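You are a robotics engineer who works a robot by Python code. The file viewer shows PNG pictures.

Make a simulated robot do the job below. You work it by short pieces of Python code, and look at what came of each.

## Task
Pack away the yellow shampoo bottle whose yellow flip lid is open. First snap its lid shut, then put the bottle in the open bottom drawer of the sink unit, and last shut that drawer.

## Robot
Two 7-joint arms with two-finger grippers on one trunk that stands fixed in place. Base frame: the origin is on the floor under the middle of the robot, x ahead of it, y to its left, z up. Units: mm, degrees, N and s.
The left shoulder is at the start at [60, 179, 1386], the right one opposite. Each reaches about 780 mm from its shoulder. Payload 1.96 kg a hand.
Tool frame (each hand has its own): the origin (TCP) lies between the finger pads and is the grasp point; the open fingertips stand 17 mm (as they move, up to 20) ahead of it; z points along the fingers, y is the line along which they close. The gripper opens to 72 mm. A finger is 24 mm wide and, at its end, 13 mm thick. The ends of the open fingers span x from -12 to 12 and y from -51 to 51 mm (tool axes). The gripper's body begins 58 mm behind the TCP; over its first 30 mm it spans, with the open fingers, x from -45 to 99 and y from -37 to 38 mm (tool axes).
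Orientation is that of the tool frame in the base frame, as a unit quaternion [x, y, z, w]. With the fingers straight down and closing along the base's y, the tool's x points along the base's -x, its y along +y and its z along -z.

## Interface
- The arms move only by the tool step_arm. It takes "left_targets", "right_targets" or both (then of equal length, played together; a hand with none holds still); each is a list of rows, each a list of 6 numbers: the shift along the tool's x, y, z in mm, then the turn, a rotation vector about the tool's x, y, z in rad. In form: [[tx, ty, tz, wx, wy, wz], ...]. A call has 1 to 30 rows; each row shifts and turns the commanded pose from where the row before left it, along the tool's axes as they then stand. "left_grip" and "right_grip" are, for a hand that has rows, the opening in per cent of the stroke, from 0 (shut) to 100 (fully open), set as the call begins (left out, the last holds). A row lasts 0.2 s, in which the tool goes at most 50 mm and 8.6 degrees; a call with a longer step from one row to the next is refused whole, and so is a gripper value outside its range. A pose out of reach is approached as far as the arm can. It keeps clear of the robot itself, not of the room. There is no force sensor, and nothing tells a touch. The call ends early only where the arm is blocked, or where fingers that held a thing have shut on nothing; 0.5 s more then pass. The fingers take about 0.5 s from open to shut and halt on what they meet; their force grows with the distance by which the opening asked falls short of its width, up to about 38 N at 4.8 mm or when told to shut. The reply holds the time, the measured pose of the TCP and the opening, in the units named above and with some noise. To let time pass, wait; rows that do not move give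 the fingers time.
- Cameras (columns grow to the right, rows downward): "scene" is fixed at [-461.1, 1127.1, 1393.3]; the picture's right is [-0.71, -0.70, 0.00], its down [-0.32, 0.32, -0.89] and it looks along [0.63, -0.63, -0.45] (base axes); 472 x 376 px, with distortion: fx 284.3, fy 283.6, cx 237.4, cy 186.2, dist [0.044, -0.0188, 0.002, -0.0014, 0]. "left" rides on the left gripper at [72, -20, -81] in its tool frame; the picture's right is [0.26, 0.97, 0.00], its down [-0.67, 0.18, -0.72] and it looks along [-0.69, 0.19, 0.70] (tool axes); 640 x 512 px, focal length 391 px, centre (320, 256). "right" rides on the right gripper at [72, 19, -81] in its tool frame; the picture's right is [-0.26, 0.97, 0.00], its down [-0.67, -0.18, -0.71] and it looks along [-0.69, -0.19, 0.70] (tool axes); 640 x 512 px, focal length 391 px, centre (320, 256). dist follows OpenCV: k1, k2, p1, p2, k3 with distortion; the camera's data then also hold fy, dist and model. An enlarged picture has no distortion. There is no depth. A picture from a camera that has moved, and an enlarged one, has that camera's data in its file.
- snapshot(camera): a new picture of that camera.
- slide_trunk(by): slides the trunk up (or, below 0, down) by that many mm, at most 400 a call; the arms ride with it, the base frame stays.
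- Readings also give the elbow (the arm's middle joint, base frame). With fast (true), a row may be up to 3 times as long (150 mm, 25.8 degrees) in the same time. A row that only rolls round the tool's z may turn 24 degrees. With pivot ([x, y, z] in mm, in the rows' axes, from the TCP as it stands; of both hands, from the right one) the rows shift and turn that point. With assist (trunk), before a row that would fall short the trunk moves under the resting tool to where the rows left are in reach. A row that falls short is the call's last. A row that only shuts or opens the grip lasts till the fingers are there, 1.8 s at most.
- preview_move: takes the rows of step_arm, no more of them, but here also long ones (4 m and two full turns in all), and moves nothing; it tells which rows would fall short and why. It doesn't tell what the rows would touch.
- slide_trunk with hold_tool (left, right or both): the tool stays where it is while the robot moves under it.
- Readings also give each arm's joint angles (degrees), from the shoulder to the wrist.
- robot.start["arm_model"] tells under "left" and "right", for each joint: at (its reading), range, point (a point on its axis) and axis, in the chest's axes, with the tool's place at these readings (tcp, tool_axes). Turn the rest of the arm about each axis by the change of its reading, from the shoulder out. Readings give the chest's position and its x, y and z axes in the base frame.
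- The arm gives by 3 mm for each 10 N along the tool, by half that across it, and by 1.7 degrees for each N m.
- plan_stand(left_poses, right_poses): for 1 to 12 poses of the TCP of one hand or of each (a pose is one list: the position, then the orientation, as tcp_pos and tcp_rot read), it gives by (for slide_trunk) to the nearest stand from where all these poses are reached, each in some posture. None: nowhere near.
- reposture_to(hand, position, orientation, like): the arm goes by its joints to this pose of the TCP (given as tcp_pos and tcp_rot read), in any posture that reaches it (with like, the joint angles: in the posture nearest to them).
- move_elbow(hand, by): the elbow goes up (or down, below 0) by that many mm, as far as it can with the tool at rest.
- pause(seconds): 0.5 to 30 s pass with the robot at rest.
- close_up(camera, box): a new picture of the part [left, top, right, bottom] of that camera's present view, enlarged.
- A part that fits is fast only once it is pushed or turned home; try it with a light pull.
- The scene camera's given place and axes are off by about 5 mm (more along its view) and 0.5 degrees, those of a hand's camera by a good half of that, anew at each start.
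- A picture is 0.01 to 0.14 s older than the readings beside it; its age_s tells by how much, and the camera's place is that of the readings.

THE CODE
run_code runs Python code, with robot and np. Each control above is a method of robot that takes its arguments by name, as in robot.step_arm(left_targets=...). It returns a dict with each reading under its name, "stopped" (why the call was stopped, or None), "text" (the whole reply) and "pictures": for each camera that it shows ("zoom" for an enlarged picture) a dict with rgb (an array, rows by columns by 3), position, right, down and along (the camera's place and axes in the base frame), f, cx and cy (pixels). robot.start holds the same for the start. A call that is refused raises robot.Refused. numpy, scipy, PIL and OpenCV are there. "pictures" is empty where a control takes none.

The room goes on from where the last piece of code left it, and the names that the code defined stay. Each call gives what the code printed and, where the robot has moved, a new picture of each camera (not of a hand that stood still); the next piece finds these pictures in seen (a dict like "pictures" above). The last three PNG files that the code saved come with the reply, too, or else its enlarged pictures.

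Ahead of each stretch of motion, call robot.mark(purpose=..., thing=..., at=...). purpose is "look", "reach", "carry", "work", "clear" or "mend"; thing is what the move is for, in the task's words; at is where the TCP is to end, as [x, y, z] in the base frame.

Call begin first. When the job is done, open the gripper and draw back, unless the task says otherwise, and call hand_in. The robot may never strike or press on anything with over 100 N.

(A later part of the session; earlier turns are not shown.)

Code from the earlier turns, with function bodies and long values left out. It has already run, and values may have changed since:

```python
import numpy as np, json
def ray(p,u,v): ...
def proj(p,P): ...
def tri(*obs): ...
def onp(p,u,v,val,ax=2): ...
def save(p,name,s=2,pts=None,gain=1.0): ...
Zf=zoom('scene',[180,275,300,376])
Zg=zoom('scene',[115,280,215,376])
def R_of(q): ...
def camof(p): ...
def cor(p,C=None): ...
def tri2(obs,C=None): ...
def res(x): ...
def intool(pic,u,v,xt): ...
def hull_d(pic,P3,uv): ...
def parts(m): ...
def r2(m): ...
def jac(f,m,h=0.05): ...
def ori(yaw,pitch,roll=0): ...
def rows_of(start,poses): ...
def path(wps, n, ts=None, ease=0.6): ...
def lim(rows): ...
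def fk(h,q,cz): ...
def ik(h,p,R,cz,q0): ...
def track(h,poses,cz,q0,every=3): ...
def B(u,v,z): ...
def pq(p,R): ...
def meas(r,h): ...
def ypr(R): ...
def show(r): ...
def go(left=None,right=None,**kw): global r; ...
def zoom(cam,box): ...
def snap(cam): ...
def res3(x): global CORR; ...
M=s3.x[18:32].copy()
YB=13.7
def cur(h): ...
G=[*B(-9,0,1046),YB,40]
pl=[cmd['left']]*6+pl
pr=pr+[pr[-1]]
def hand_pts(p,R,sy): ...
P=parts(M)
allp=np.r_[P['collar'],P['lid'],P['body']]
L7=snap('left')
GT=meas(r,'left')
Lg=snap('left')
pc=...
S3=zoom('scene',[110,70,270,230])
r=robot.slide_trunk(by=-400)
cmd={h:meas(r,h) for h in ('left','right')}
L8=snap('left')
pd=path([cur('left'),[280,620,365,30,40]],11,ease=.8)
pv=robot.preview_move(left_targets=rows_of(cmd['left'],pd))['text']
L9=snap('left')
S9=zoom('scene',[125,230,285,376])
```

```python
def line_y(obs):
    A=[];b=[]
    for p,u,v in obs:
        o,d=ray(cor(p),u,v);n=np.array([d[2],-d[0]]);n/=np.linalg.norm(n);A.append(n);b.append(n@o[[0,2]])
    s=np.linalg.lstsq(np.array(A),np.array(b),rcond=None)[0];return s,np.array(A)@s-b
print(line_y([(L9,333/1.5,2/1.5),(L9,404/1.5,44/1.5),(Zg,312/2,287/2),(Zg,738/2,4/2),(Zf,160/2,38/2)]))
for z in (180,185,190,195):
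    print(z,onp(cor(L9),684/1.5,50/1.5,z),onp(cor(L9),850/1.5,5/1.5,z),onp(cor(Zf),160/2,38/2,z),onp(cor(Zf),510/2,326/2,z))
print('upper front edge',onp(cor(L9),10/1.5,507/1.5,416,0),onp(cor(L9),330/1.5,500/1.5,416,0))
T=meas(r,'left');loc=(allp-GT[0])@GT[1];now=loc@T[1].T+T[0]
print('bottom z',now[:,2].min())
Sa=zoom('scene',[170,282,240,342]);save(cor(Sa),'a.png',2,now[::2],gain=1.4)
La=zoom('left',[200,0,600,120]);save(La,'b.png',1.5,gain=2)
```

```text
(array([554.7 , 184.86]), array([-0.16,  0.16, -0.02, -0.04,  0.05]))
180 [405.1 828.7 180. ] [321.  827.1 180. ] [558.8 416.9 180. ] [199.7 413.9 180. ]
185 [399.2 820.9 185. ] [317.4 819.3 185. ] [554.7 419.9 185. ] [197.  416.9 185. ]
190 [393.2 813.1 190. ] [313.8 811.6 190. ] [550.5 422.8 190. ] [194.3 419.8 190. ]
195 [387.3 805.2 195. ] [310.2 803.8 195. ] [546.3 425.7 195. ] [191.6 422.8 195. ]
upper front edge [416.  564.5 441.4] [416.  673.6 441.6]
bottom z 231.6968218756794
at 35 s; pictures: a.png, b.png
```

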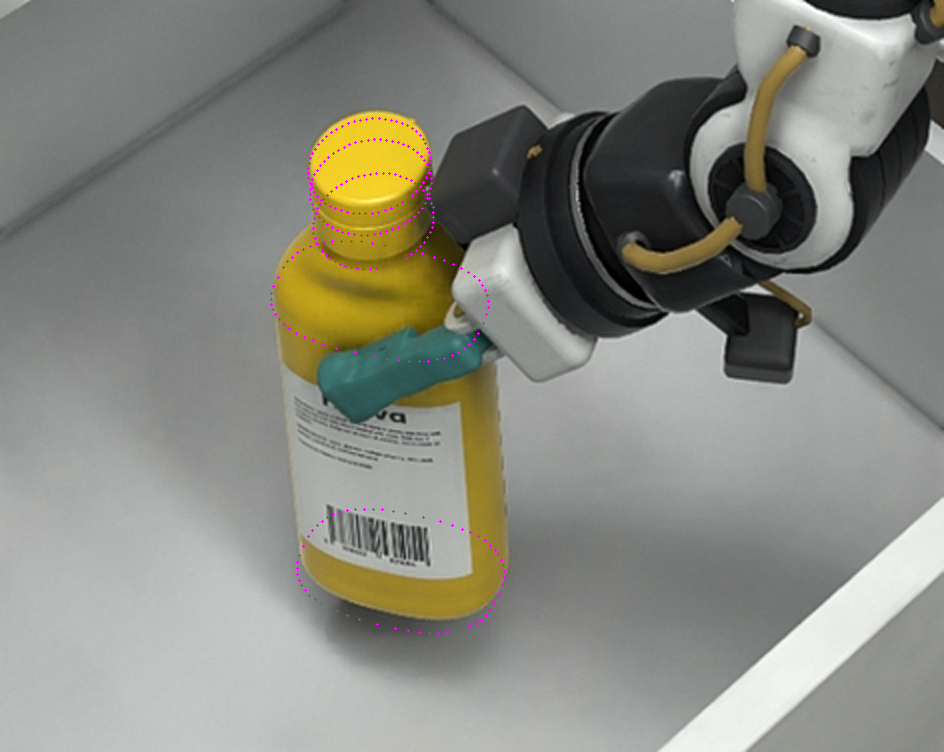

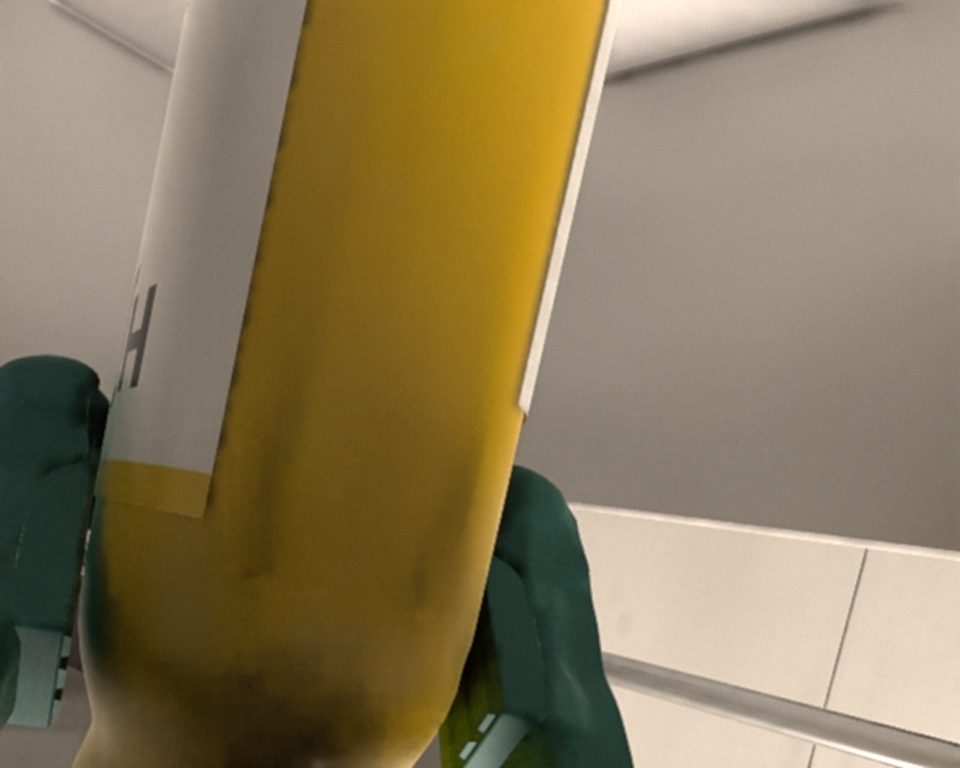

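```python
robot.mark(purpose='carry',thing='yellow shampoo bottle',at=[280,620,316])
go(left=[(np.array([280,620,z]),ori(30,40.2)) for z in (350,333,322,317.5,315)])
Sa=zoom('scene',[170,290,240,350]);save(Sa,'a.png',2,gain=1.4)
```

```text
t 35.9 stopped None chest [-0.2, 0.3, 765.7]
left [279.5 622.9 320.4] uv [-225.06  397.51] ypr [30.02 39.36  0.03] grip 43.2 [75.9, 89.5, 0.2, 75.7, -57.1, -41.1, 15.8] elb [125.8, 441.1, 737.2]
right [284.2  56.6 681.7] uv [-354.61 -153.79] ypr [20.29 69.71  0.23] grip 71.7 [-42.1, -5.7, 10.0, 136.6, -17.7, 32.7, 45.7] elb [64.1, -169.0, 1036.5]
left err [-0.5  2.9  5.4]
at 36 s; pictures: scene, left, a.png
```

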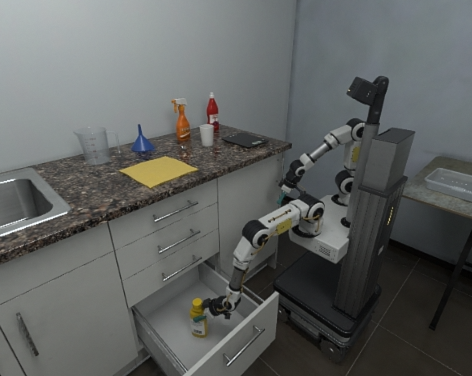

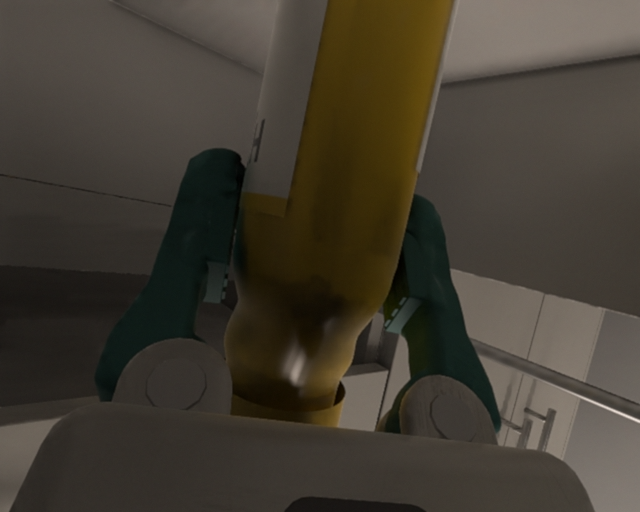

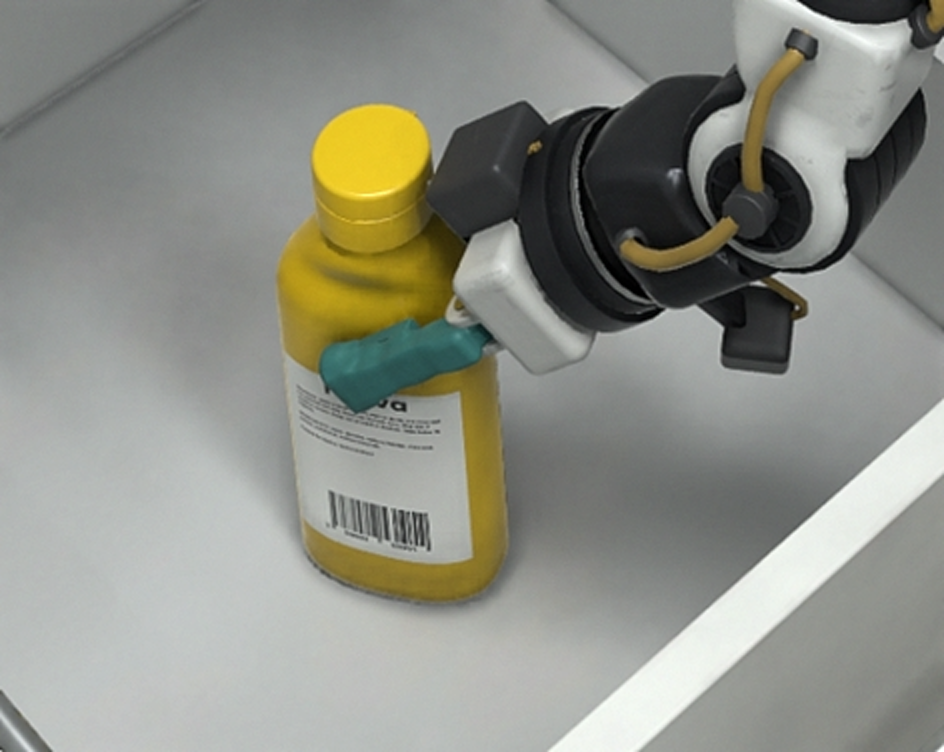

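```python
robot.mark(purpose='clear',thing='yellow shampoo bottle',at=[215,588,440])
go(left=[(np.array([279.5,621,320.]),ori(30,40))],left_grip=100)
cmd['left']=meas(r,'left')
def hand_s(w):
    s=[((0,0,z),42) for z in (-100,-130,-160)]+[((0,0,-188),55),((85,-23,-92),28)]
    s+=[((x,y,z),6) for x in (-40,-15,20) for y in (-32,0,32) for z in (-64,-80)]+[((-42,y,-105),6) for y in (-20,20)]
    s+=[((x,sg*(w/2+7.5),10),8) for sg in (-1,1) for x in (-5,5)]+[((0,sg*(w/4+17),-20),12) for sg in(-1,1)]+[((0,sg*25,-50),12) for sg in(-1,1)]
    return np.array([a for a,b in s],float),np.array([b for a,b in s])
def boxd(P,lo,hi): return np.linalg.norm(np.maximum(np.maximum(np.array(lo)-P,P-np.array(hi)),0),axis=1)
BX={'front':([37,380,155],[55,862,444]),'bar':([-5,518,383],[8,718,396]),'sideR':([55,405,185],[560,425,395]),'cab':([416,-100,0],[900,1500,900]),'h3':([372,519,508],[416,720,522])}
def clear(poses,w,keys=None):
    L,rad=hand_s(w)
    for p,R in poses:
        Pw=L@R.T+p;print(p.round(),{k:round((boxd(Pw,*BX[k])-rad).min()) for k in (keys or BX)})
PH=46;zH=ori(0,PH,-90)[:,2];H0=np.array([2,605,388.])
p1=path([cur('left')+[0],[240,598,360,30,40,0],[212,590,450,27,42,-8]],6,ease=.5)
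p2=path([[212,590,450,27,42,-8],[150,592,497,21,44,-25],[10,600,508,7,46,-68],[-45,604,470,1,PH,-86],[*(H0-48*zH),0,PH,-90]],14,ease=.5)
clear(p1,72);print();clear(p2,29);print();clear([(H0-2*zH,ori(0,PH,-90))],29);clear([(H0+[377,0,0]-2*zH,ori(0,PH,-90))],29,['cab','h3'])
print(lim(rows_of(cmd['left'],p1+p2)))
print(robot.preview_move(left_targets=rows_of(cmd['left'],p1+p2+[(H0+[d,0,0],ori(0,PH,-90)) for d in (0,100,200,300,380)]))['text'])
Sa=zoom('scene',[170,290,240,350]);save(Sa,'a.png',2,gain=1.4)
```

```text
t 36.8 stopped None chest [1.1, 0.9, 765.4]
left [279.7 623.8 320. ] uv [-224.65  398.34] ypr [29.97 39.84 -0.21] grip 72.2 [75.8, 89.0, 0.1, 76.1, -57.5, -40.7, 16.4] elb [128.4, 438.8, 738.7]
right [284.3  57.5 683.9] uv [-354.3  -152.94] ypr [20.29 69.71  0.23] grip 71.7 [-42.2, -5.8, 10.0, 136.5, -17.6, 32.8, 45.6] elb [61.7, -170.6, 1039.5]
left err [0.2 2.8 0. ]
[265. 614. 331.] {'front': 31, 'bar': 88, 'sideR': 74, 'cab': 111, 'h3': 147}
[248. 602. 349.] {'front': 17, 'bar': 81, 'sideR': 66, 'cab': 129, 'h3': 150}
[233. 596. 373.] {'front': 18, 'bar': 86, 'sideR': 60, 'cab': 143, 'h3': 150}
[222. 592. 401.] {'front': 35, 'bar': 90, 'sideR': 55, 'cab': 155, 'h3': 152}
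[215. 590. 429.] {'front': 37, 'bar': 89, 'sideR': 59, 'cab': 161, 'h3': 140}
[212. 590. 450.] {'front': 36, 'bar': 96, 'sideR': 69, 'cab': 164, 'h3': 132}

[198. 590. 463.] {'front': 29, 'bar': 95, 'sideR': 78, 'cab': 188, 'h3': 151}
[181. 591. 480.] {'front': 29, 'bar': 97, 'sideR': 92, 'cab': 206, 'h3': 164}
[160. 592. 494.] {'front': 37, 'bar': 102, 'sideR': 106, 'cab': 226, 'h3': 182}
[137. 593. 499.] {'front': 46, 'bar': 104, 'sideR': 115, 'cab': 248, 'h3': 204}
[114. 594. 502.] {'front': 55, 'bar': 107, 'sideR': 124, 'cab': 272, 'h3': 228}
[ 89. 595. 504.] {'front': 39, 'bar': 106, 'sideR': 137, 'cab': 296, 'h3': 252}
[ 64. 597. 506.] {'front': 33, 'bar': 93, 'sideR': 152, 'cab': 321, 'h3': 277}
[ 40. 598. 508.] {'front': 34, 'bar': 84, 'sideR': 168, 'cab': 345, 'h3': 301}
[ 16. 600. 508.] {'front': 43, 'bar': 81, 'sideR': 184, 'cab': 369, 'h3': 325}
[ -9. 601. 504.] {'front': 59, 'bar': 78, 'sideR': 199, 'cab': 394, 'h3': 350}
[-34. 603. 489.] {'front': 64, 'bar': 72, 'sideR': 201, 'cab': 419, 'h3': 375}
[-45. 604. 472.] {'front': 61, 'bar': 64, 'sideR': 199, 'cab': 430, 'h3': 387}
[-41. 605. 448.] {'front': 48, 'bar': 46, 'sideR': 190, 'cab': 426, 'h3': 385}
[-31. 605. 423.] {'front': 38, 'bar': 27, 'sideR': 169, 'cab': 417, 'h3': 380}

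[  1. 605. 389.] {'front': 6, 'bar': 7, 'sideR': 131, 'cab': 385, 'h3': 358}
[378. 605. 389.] {'cab': 8, 'h3': 27}
(np.float64(30.9), np.float64(6.2))
every row is in reach
at 37 s; pictures: scene, left, a.png
```

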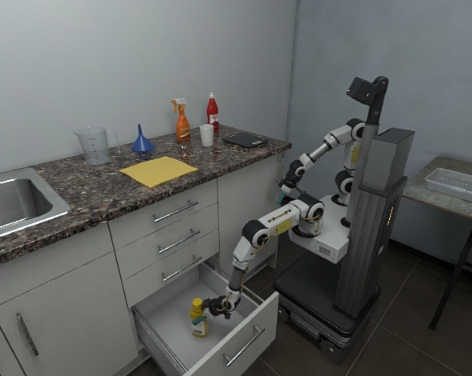

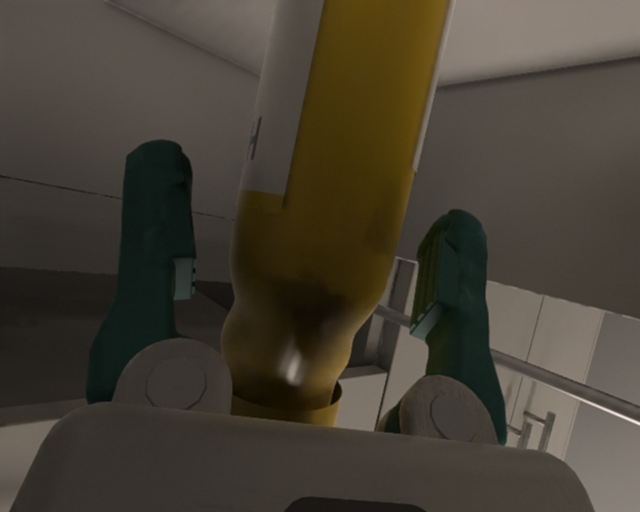

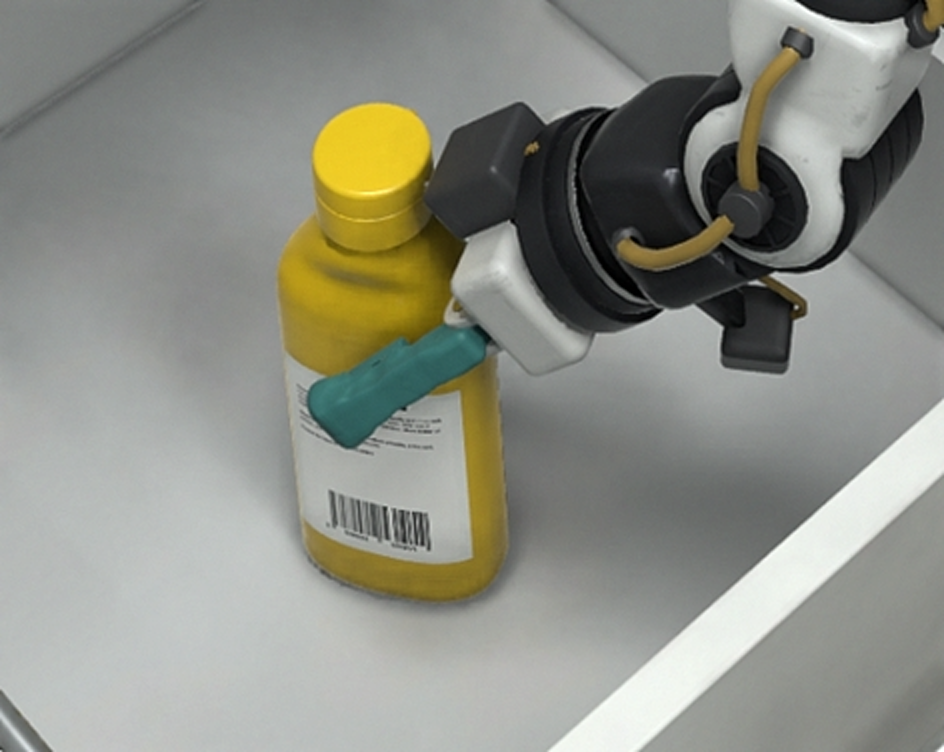

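```python
p1=path([cur('left')+[0],[252,607,358,30,40,0],[222,594,452,28,42,-6]],6,ease=.5)
p2=path([[222,594,452,28,42,-6],[155,594,502,21,44,-25],[10,600,510,7,46,-68],[-45,604,470,1,PH,-86],[*(H0-48*zH),0,PH,-90]],14,ease=.5)
print(lim(rows_of(cmd['left'],p1+p2)))
robot.mark(purpose='clear',thing='yellow shampoo bottle',at=[222,594,452])
go(left=p1)
assert not r['stopped']
robot.mark(purpose='reach',thing='bottom drawer',at=H0.tolist())
go(left=p2,left_grip=40)
La=snap('left');Sb=zoom('scene',[170,266,310,376])
bar=np.array([[1.6,y,390] for y in range(520,720,5)]+[[x,y,390] for y in (538,698) for x in range(2,39,3)])
save(cor(La),'a.png',1.5,bar,gain=1.4);save(Sb,'b.png',2,gain=1.4)
```

```text
(np.float64(30.3), np.float64(6.4))
t 38.4 stopped None chest [0.5, 1.4, 764.6]
left [220.1 592.4 452. ] uv [-289.99  381.95] ypr [32.11 42.16 -3.92] grip 72.2 [81.0, 58.3, -2.6, 109.4, -64.8, -43.6, 21.5] elb [95.6, 423.4, 877.8]
right [284.1  57.4 683.9] uv [-354.52 -152.99] ypr [20.29 69.71  0.23] grip 71.7 [-42.2, -6.0, 10.0, 136.4, -17.5, 33.1, 45.4] elb [62.3, -169.7, 1037.4]
left err [-1.9 -1.6 -0. ]
t 41.6 stopped None chest [-0.1, 2.0, 766.2]
left [-32.3 604.2 421.9] uv [-532.42  453.19] ypr [ 89.45  89.52 -44.13] grip 29.0 [102.7, 79.9, -23.4, 67.9, -113.4, -76.8, 115.3] elb [-9.7, 438.9, 781.9]
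right [284.   57.5 682.9] uv [-354.59 -152.87] ypr [20.29 69.71  0.23] grip 71.7 [-42.1, -5.8, 10.0, 136.6, -17.7, 32.7, 45.6] elb [62.4, -172.1, 1037.2]
left err [-0.96 -0.8  -0.63]
at 42 s; pictures: scene, left, a.png, b.png
```

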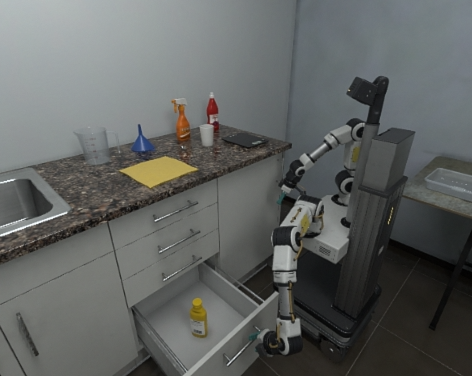

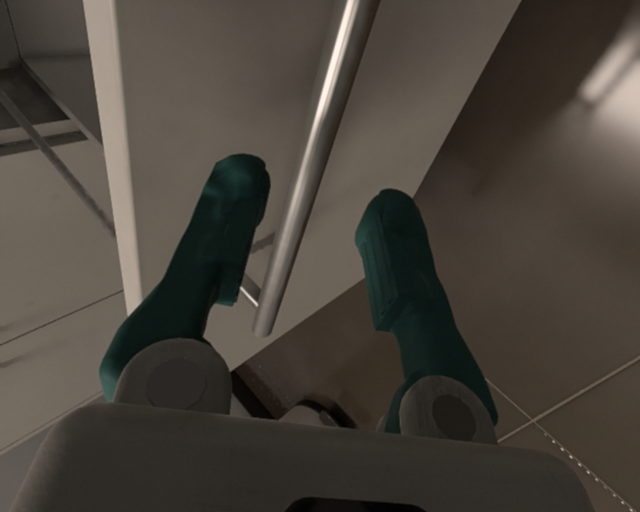

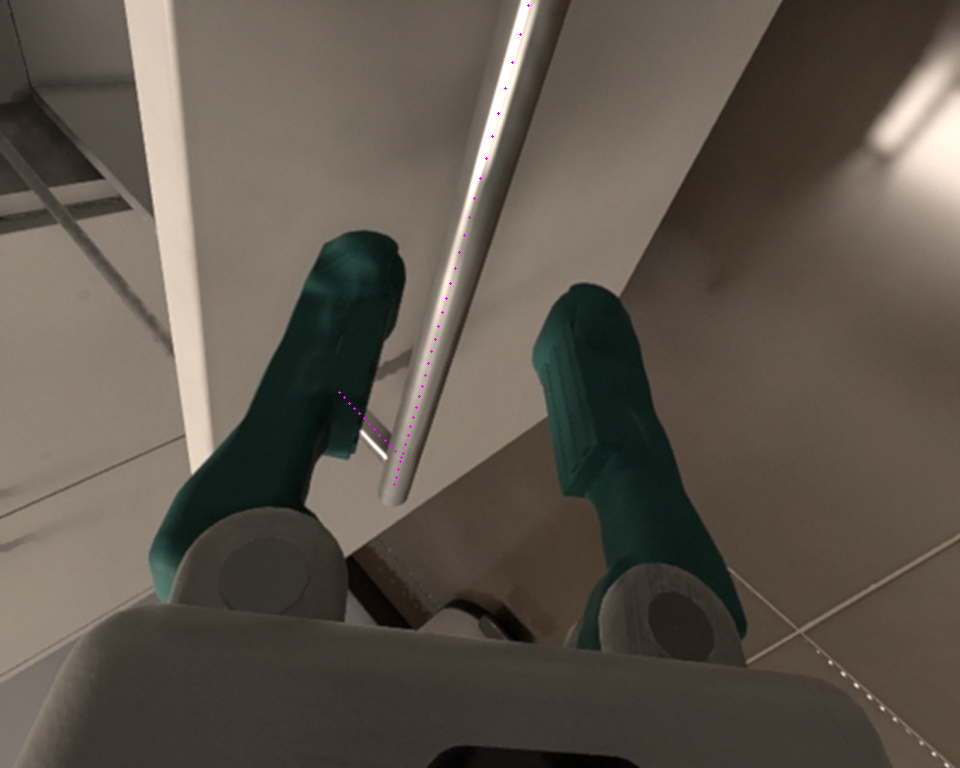

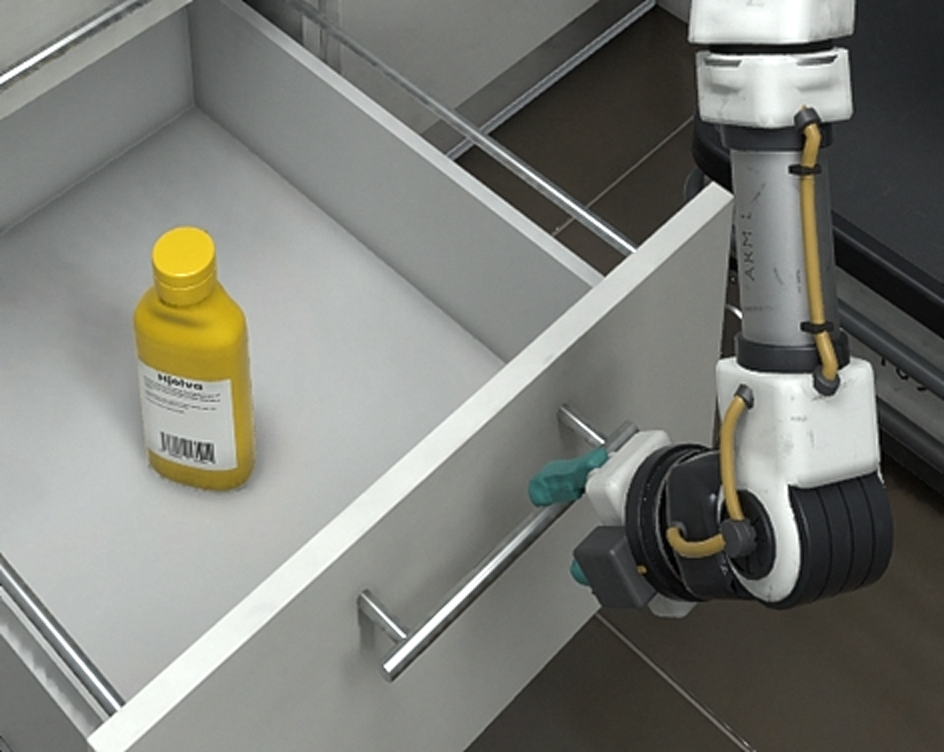

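```python
s,e=line_y([(La,543/1.5,2/1.5),(La,455/1.5,290/1.5),(La,393/1.5,495/1.5),(Zf,654/2,402/2),(Zf,376/2,677/2)]);print(s,e)
print('end',tri2([(La,393/1.5,497/1.5),(Zf,376/2,677/2)]))
print('front top edge',line_y([(La,175/1.5,5/1.5),(La,211/1.5,440/1.5),(Zf,767/2,140/2),(Zf,100/2,750/2)]))
print('front bottom edge',onp(cor(La),779/1.5,2/1.5,38,0),onp(cor(La),350/1.5,556/1.5,38,0))
o1,d1=ray(La,515/1.5,2/1.5);o2,d2=ray(La,570/1.5,2/1.5)
a=abs(np.arctan2(d1[2],d1[0])-np.arctan2(d2[2],d2[0]));print('bar diam',a*np.linalg.norm(s-o1[[0,2]]))
```

```text
[  4.59 383.08] [-0.83 -0.06  0.83  0.56 -0.51]
end (array([ -0.86, 718.06, 392.41]), array([ 0.53, -0.07,  0.27, -0.53,  0.07, -0.27]))
front top edge (array([ 40.73, 437.65]), array([-0.59,  0.58,  0.99, -0.97]))
front bottom edge [ 38.  563.  157.2] [ 38.  861.  364.1]
bar diam 10.271034149028731
at 42 s; pictures: none, as the robot has not moved
```

```python
cmd['left']=meas(r,'left');RH=ori(0,PH,-90);H0=np.array([1,605,389.])
robot.mark(purpose='reach',thing='bottom drawer',at=H0.tolist())
go(left=[(H0-d*zH,RH) for d in (34,17,5,0)])
assert not r['stopped']
Lb=snap('left')
go(left=[cmd['left']],left_grip=0)
Sb=zoom('scene',[215,310,295,376]);save(Lb,'a.png',1,gain=1.4);save(Sb,'b.png',2,gain=1.6)
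```

```text
t 42.8 stopped None chest [-0.1, 1.8, 766.2]
left [  2.1 605.4 391. ] uv [-498.71  446.21] ypr [ 90.37  90.06 -43.77] grip 29.0 [99.7, 83.4, -21.4, 67.8, -110.4, -72.4, 115.6] elb [1.7, 444.4, 766.8]
right [284.1  57.4 682.8] uv [-354.52 -152.99] ypr [20.29 69.71  0.23] grip 71.7 [-42.1, -5.8, 10.0, 136.6, -17.7, 32.7, 45.7] elb [62.4, -172.1, 1037.2]
left err [1.1 0.4 2. ]
t 43.6 stopped None chest [-0.2, 2.3, 766.1]
left [  0.5 605.1 387.8] uv [-500.34  446.3 ] ypr [ 90.42  90.17 -43.84] grip 2.0 [99.7, 83.6, -21.4, 67.6, -110.4, -72.4, 115.6] elb [2.7, 443.4, 765.6]
right [284.   57.7 682.9] uv [-354.55 -152.67] ypr [20.29 69.71  0.23] grip 71.7 [-42.1, -5.8, 10.0, 136.6, -17.7, 32.7, 45.6] elb [62.4, -172.1, 1037.2]
left err [-0.5  0.1 -1.2]
at 44 s; pictures: scene, left, a.png, b.png
```

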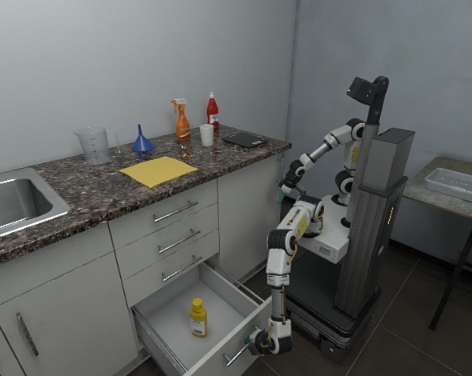

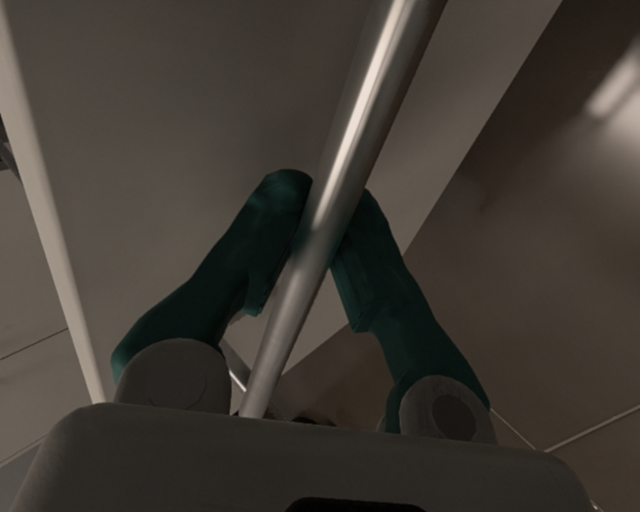

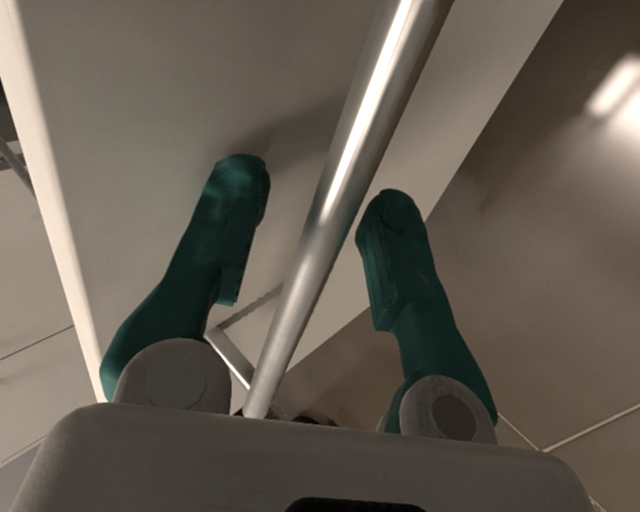

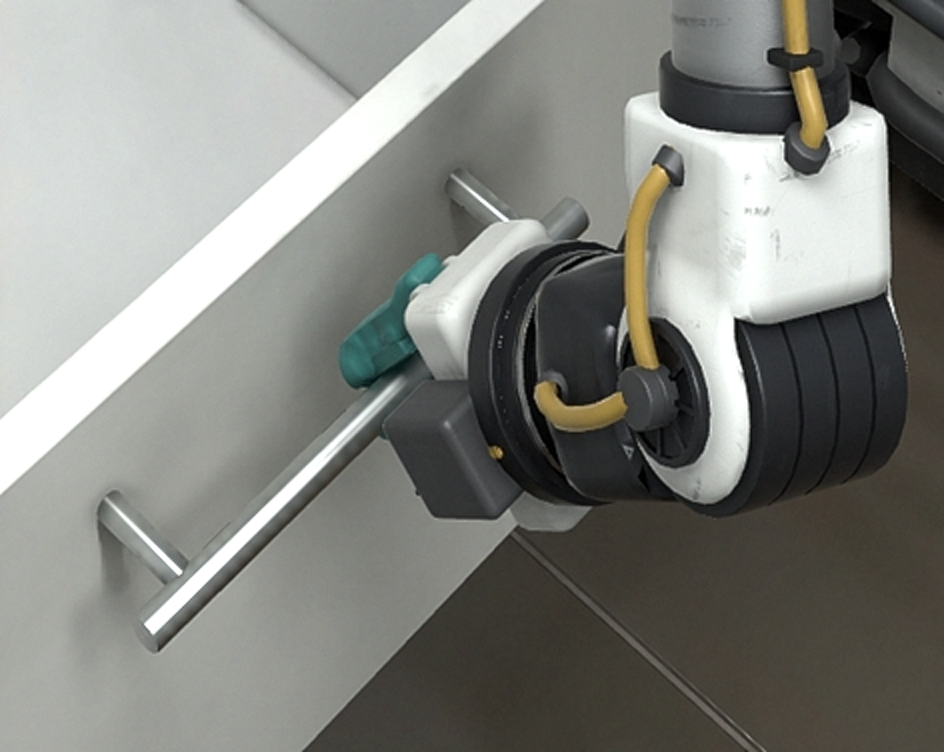

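```python
robot.mark(purpose='work',thing='bottom drawer',at=[379,605,388])
n=20;t=np.arange(1,n+1)/n;sx=374*(3*t*t-2*t**3)
pp=[(H0+[d,0,-0.7*min(1,d/20)],RH) for d in sx]
pv=robot.preview_move(left_targets=rows_of(cmd['left'],pp))['text'];print(pv);assert 'every row' in pv
go(left=pp)
Lc=snap('left');Sb=zoom('scene',[115,240,255,360]);save(Lc,'a.png',1.5,gain=1.4);save(Sb,'b.png',2,gain=1.6)
Sc=zoom('scene',[120,290,160,322]);save(Sc,'c.png',2,gain=1.6)
```

```text
every row is in reach
t 48.0 stopped None chest [0.7, 1.8, 765.4]
left [380.4 605.8 386.9] uv [-131.08  357.  ] ypr [ 90.23  90.36 -43.95] grip 2.0 [63.5, 81.3, -3.9, 66.9, -98.5, -42.9, 137.6] elb [179.8, 422.1, 772.7]
right [284.8  57.8 682.8] uv [-353.75 -152.77] ypr [20.29 69.71  0.23] grip 71.7 [-42.2, -5.9, 10.1, 136.4, -17.6, 33.0, 45.5] elb [58.9, -169.9, 1037.6]
left err [ 5.4  0.8 -1.4]
at 48 s; pictures: scene, left, a.png, b.png, c.png
```

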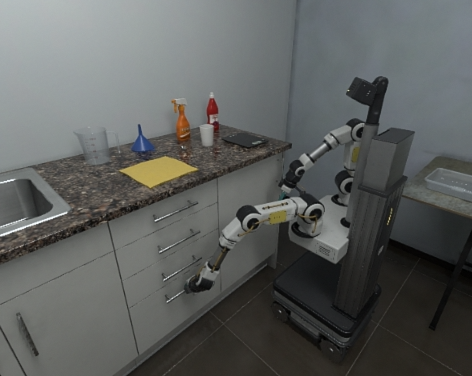

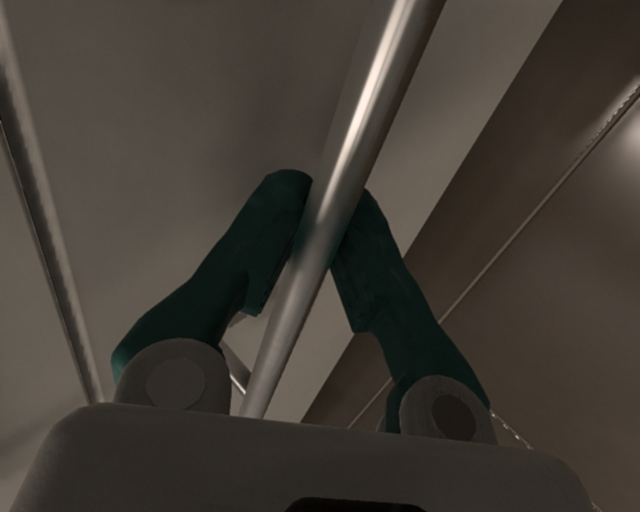

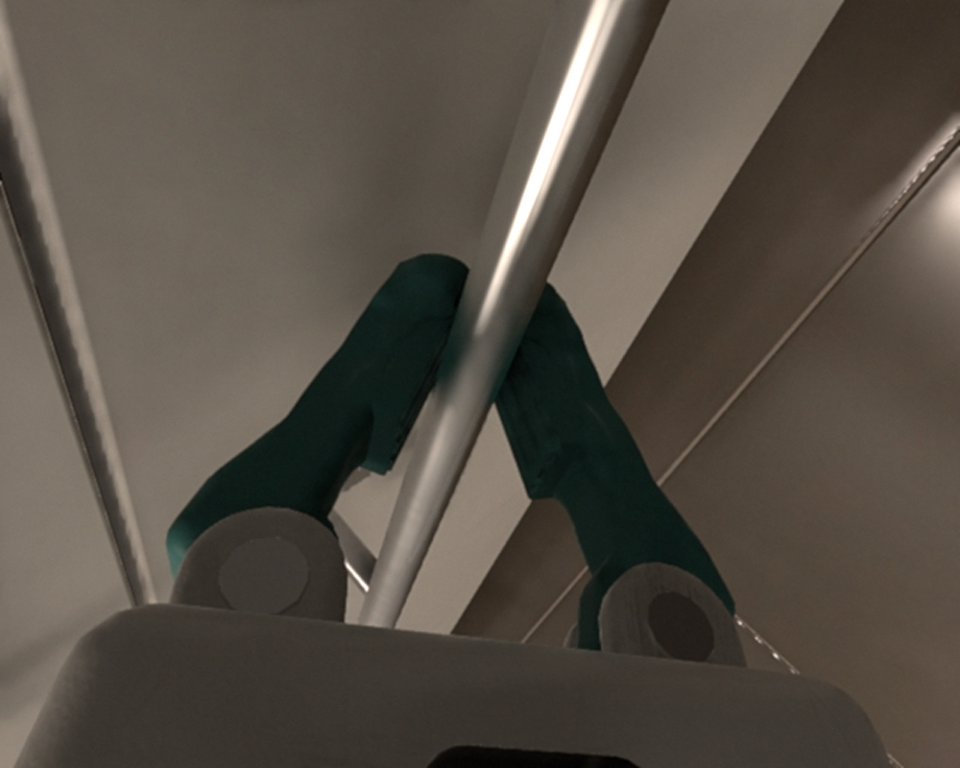

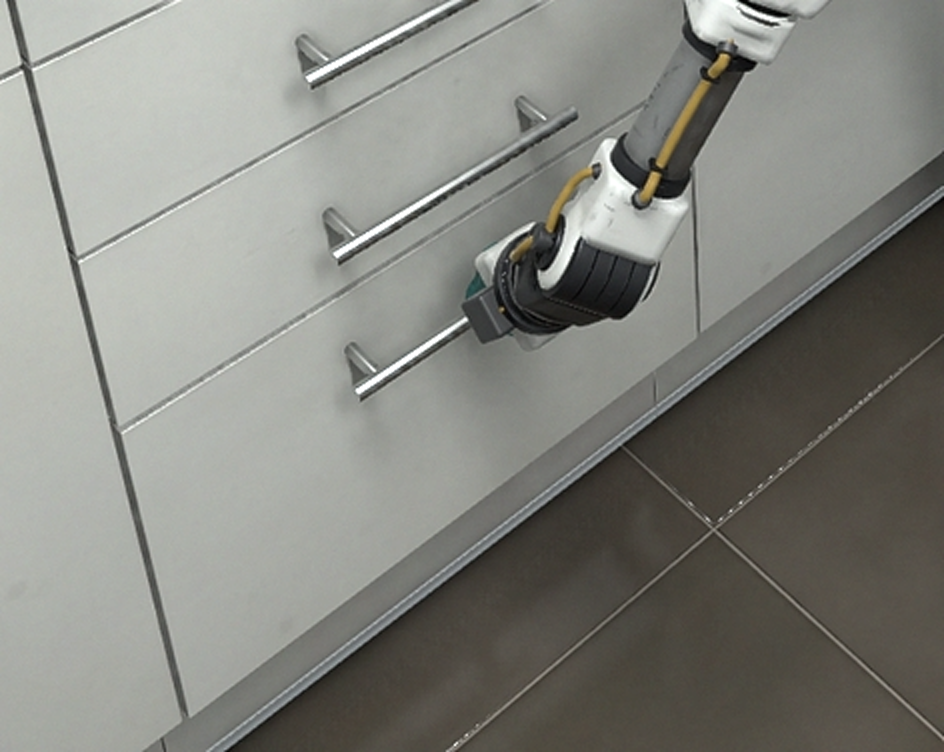

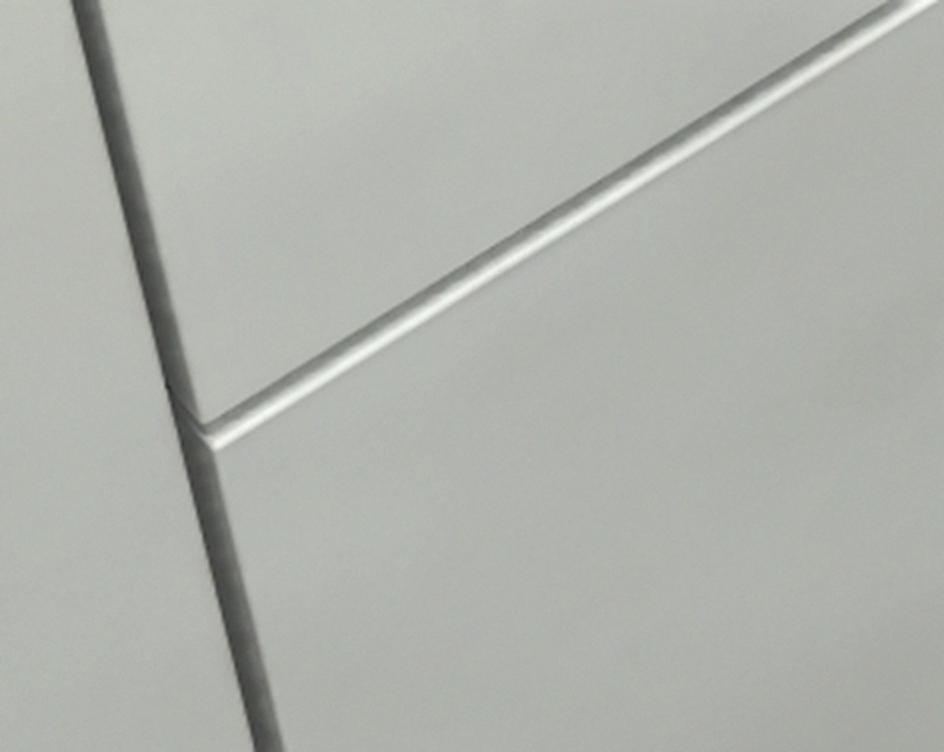

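```python
robot.mark(purpose='work',thing='bottom drawer',at=[383,605,388])
go(left=[(np.array([x_,605.3,387.8]),RH) for x_ in (380,383)])
robot.mark(purpose='clear',thing='bottom drawer',at=[270,590,480])
go(left=[(np.array([381,605.3,387.5]),RH)],left_grip=36)
assert r['left_grip_width']>22
pH=cmd['left'][0]
go(left=[(pH-d*zH,RH) for d in (12,34,58)])
assert not r['stopped']
go(left=[(np.array(p_,float),RH) for p_ in ([315,602,450],[290,596,468],[275,592,477],[270,590,480])],left_grip=100)
Sb=zoom('scene',[90,190,300,376]);save(Sb,'a.png',2,gain=1.5)
Sc=zoom('scene',[110,265,170,318]);save(Sc,'b.png',2,gain=1.6)
Sd=zoom('scene',[60,70,300,230]);save(Sd,'c.png',2,gain=1.3)
```

```text
t 48.8 stopped None chest [0.1, 0.8, 764.3]
left [382.8 605.9 387.2] uv [-128.72  356.53] ypr [ 90.13  90.31 -43.77] grip 1.7 [63.0, 81.6, -4.1, 66.3, -98.6, -42.8, 138.1] elb [179.4, 423.3, 770.0]
right [282.7  57.5 684. ] uv [-355.86 -152.56] ypr [20.29 69.71  0.23] grip 71.7 [-42.2, -5.8, 10.1, 136.4, -17.6, 33.0, 45.6] elb [58.9, -169.9, 1037.6]
left err [-0.2  0.6 -0.6]
t 50.3 stopped None chest [0.5, 2.1, 764.5]
left [381.8 608.2 386.4] uv [-129.15  359.  ] ypr [ 90.4   90.33 -43.66] grip 26.1 [63.1, 81.9, -4.2, 65.9, -98.5, -42.7, 138.3] elb [181.6, 423.5, 767.3]
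right [283.9  57.1 682.6] uv [-354.79 -153.23] ypr [20.29 69.71  0.23] grip 71.7 [-42.1, -6.0, 10.0, 136.5, -17.5, 32.9, 45.4] elb [60.4, -171.4, 1038.1]
left err [ 0.8  2.9 -1.1]
t 51.6 stopped None chest [1.3, 1.7, 766.4]
left [342.1 608.2 428. ] uv [-167.72  368.4 ] ypr [ 90.5   90.38 -43.69] grip 26.1 [67.3, 71.9, -4.2, 78.1, -99.6, -44.7, 134.1] elb [161.8, 426.5, 816.3]
right [283.9  57.2 682.6] uv [-354.76 -153.14] ypr [20.29 69.71  0.23] grip 71.7 [-42.1, -5.7, 10.1, 136.6, -17.7, 32.7, 45.7] elb [59.1, -169.6, 1036.7]
left err [ 1.39  2.9  -1.22]
t 52.9 stopped None chest [1.1, 1.7, 766.5]
left [270.8 591.5 478.9] uv [-240.95  369.07] ypr [ 90.33  89.96 -43.84] grip 71.7 [72.2, 58.4, -8.0, 95.1, -100.3, -49.8, 127.1] elb [131.4, 416.4, 878.4]
right [283.7  57.2 682.7] uv [-354.96 -153.09] ypr [20.29 69.71  0.23] grip 71.7 [-42.1, -5.7, 10.1, 136.6, -17.7, 32.7, 45.7] elb [59.1, -169.6, 1036.7]
left err [ 0.8  1.5 -1.1]
at 53 s; pictures: scene, left, a.png, b.png, c.png
```

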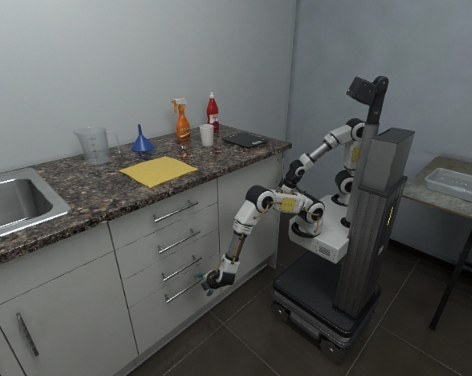

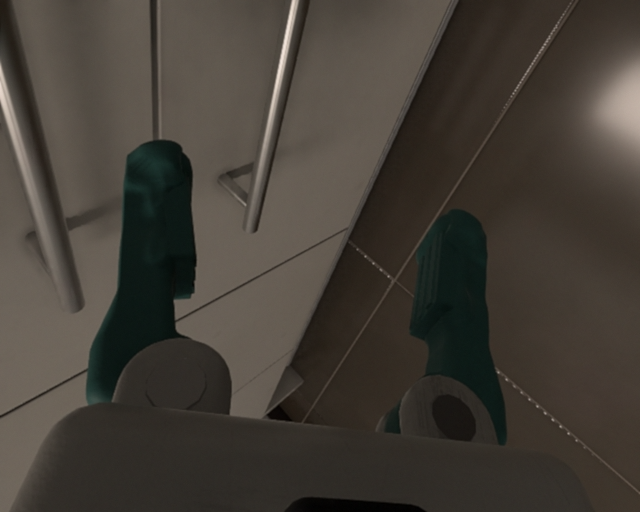

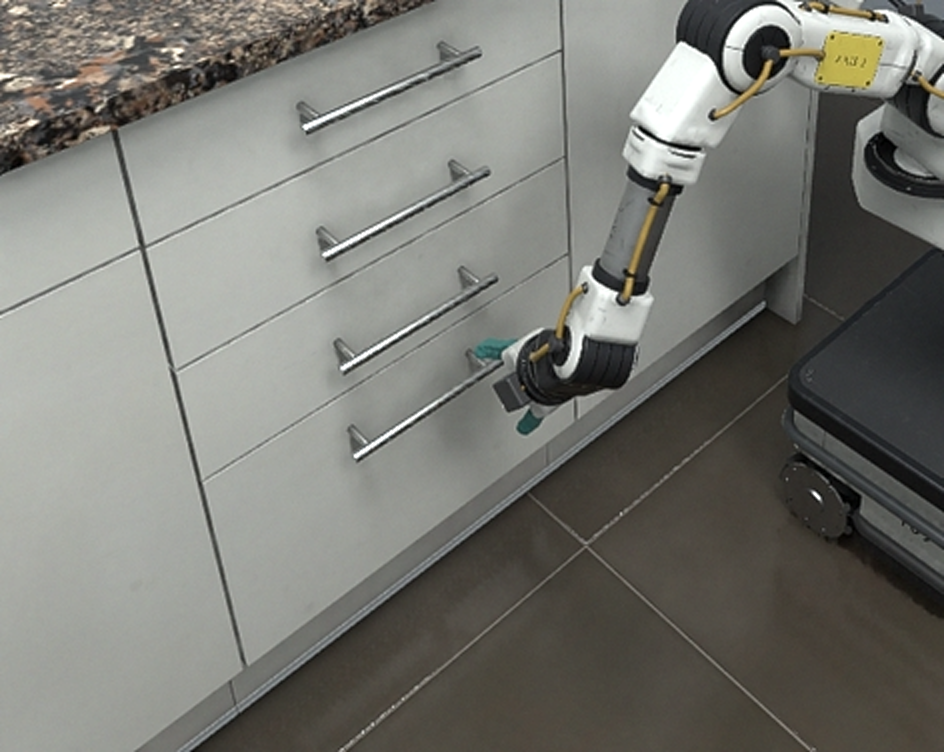

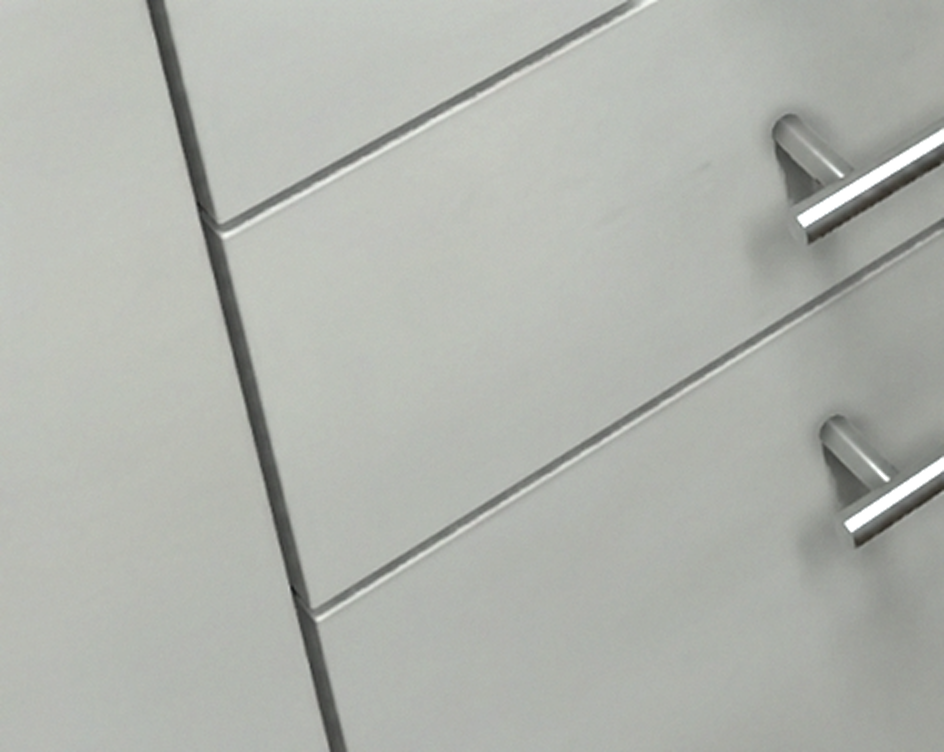

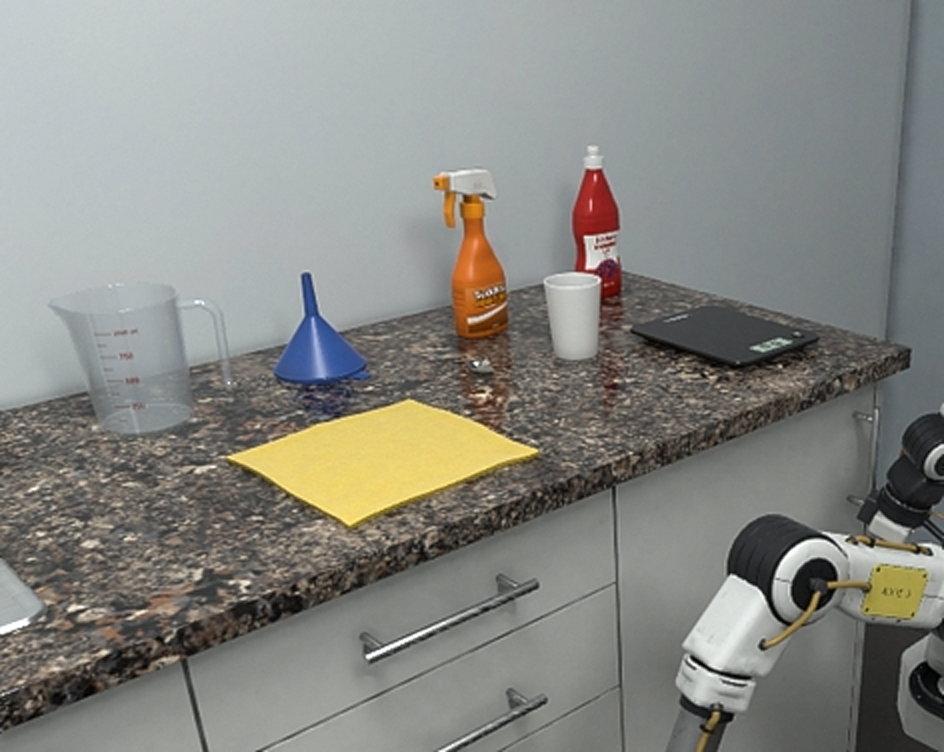

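Request:
hand_in()

```text
Handed in.
```

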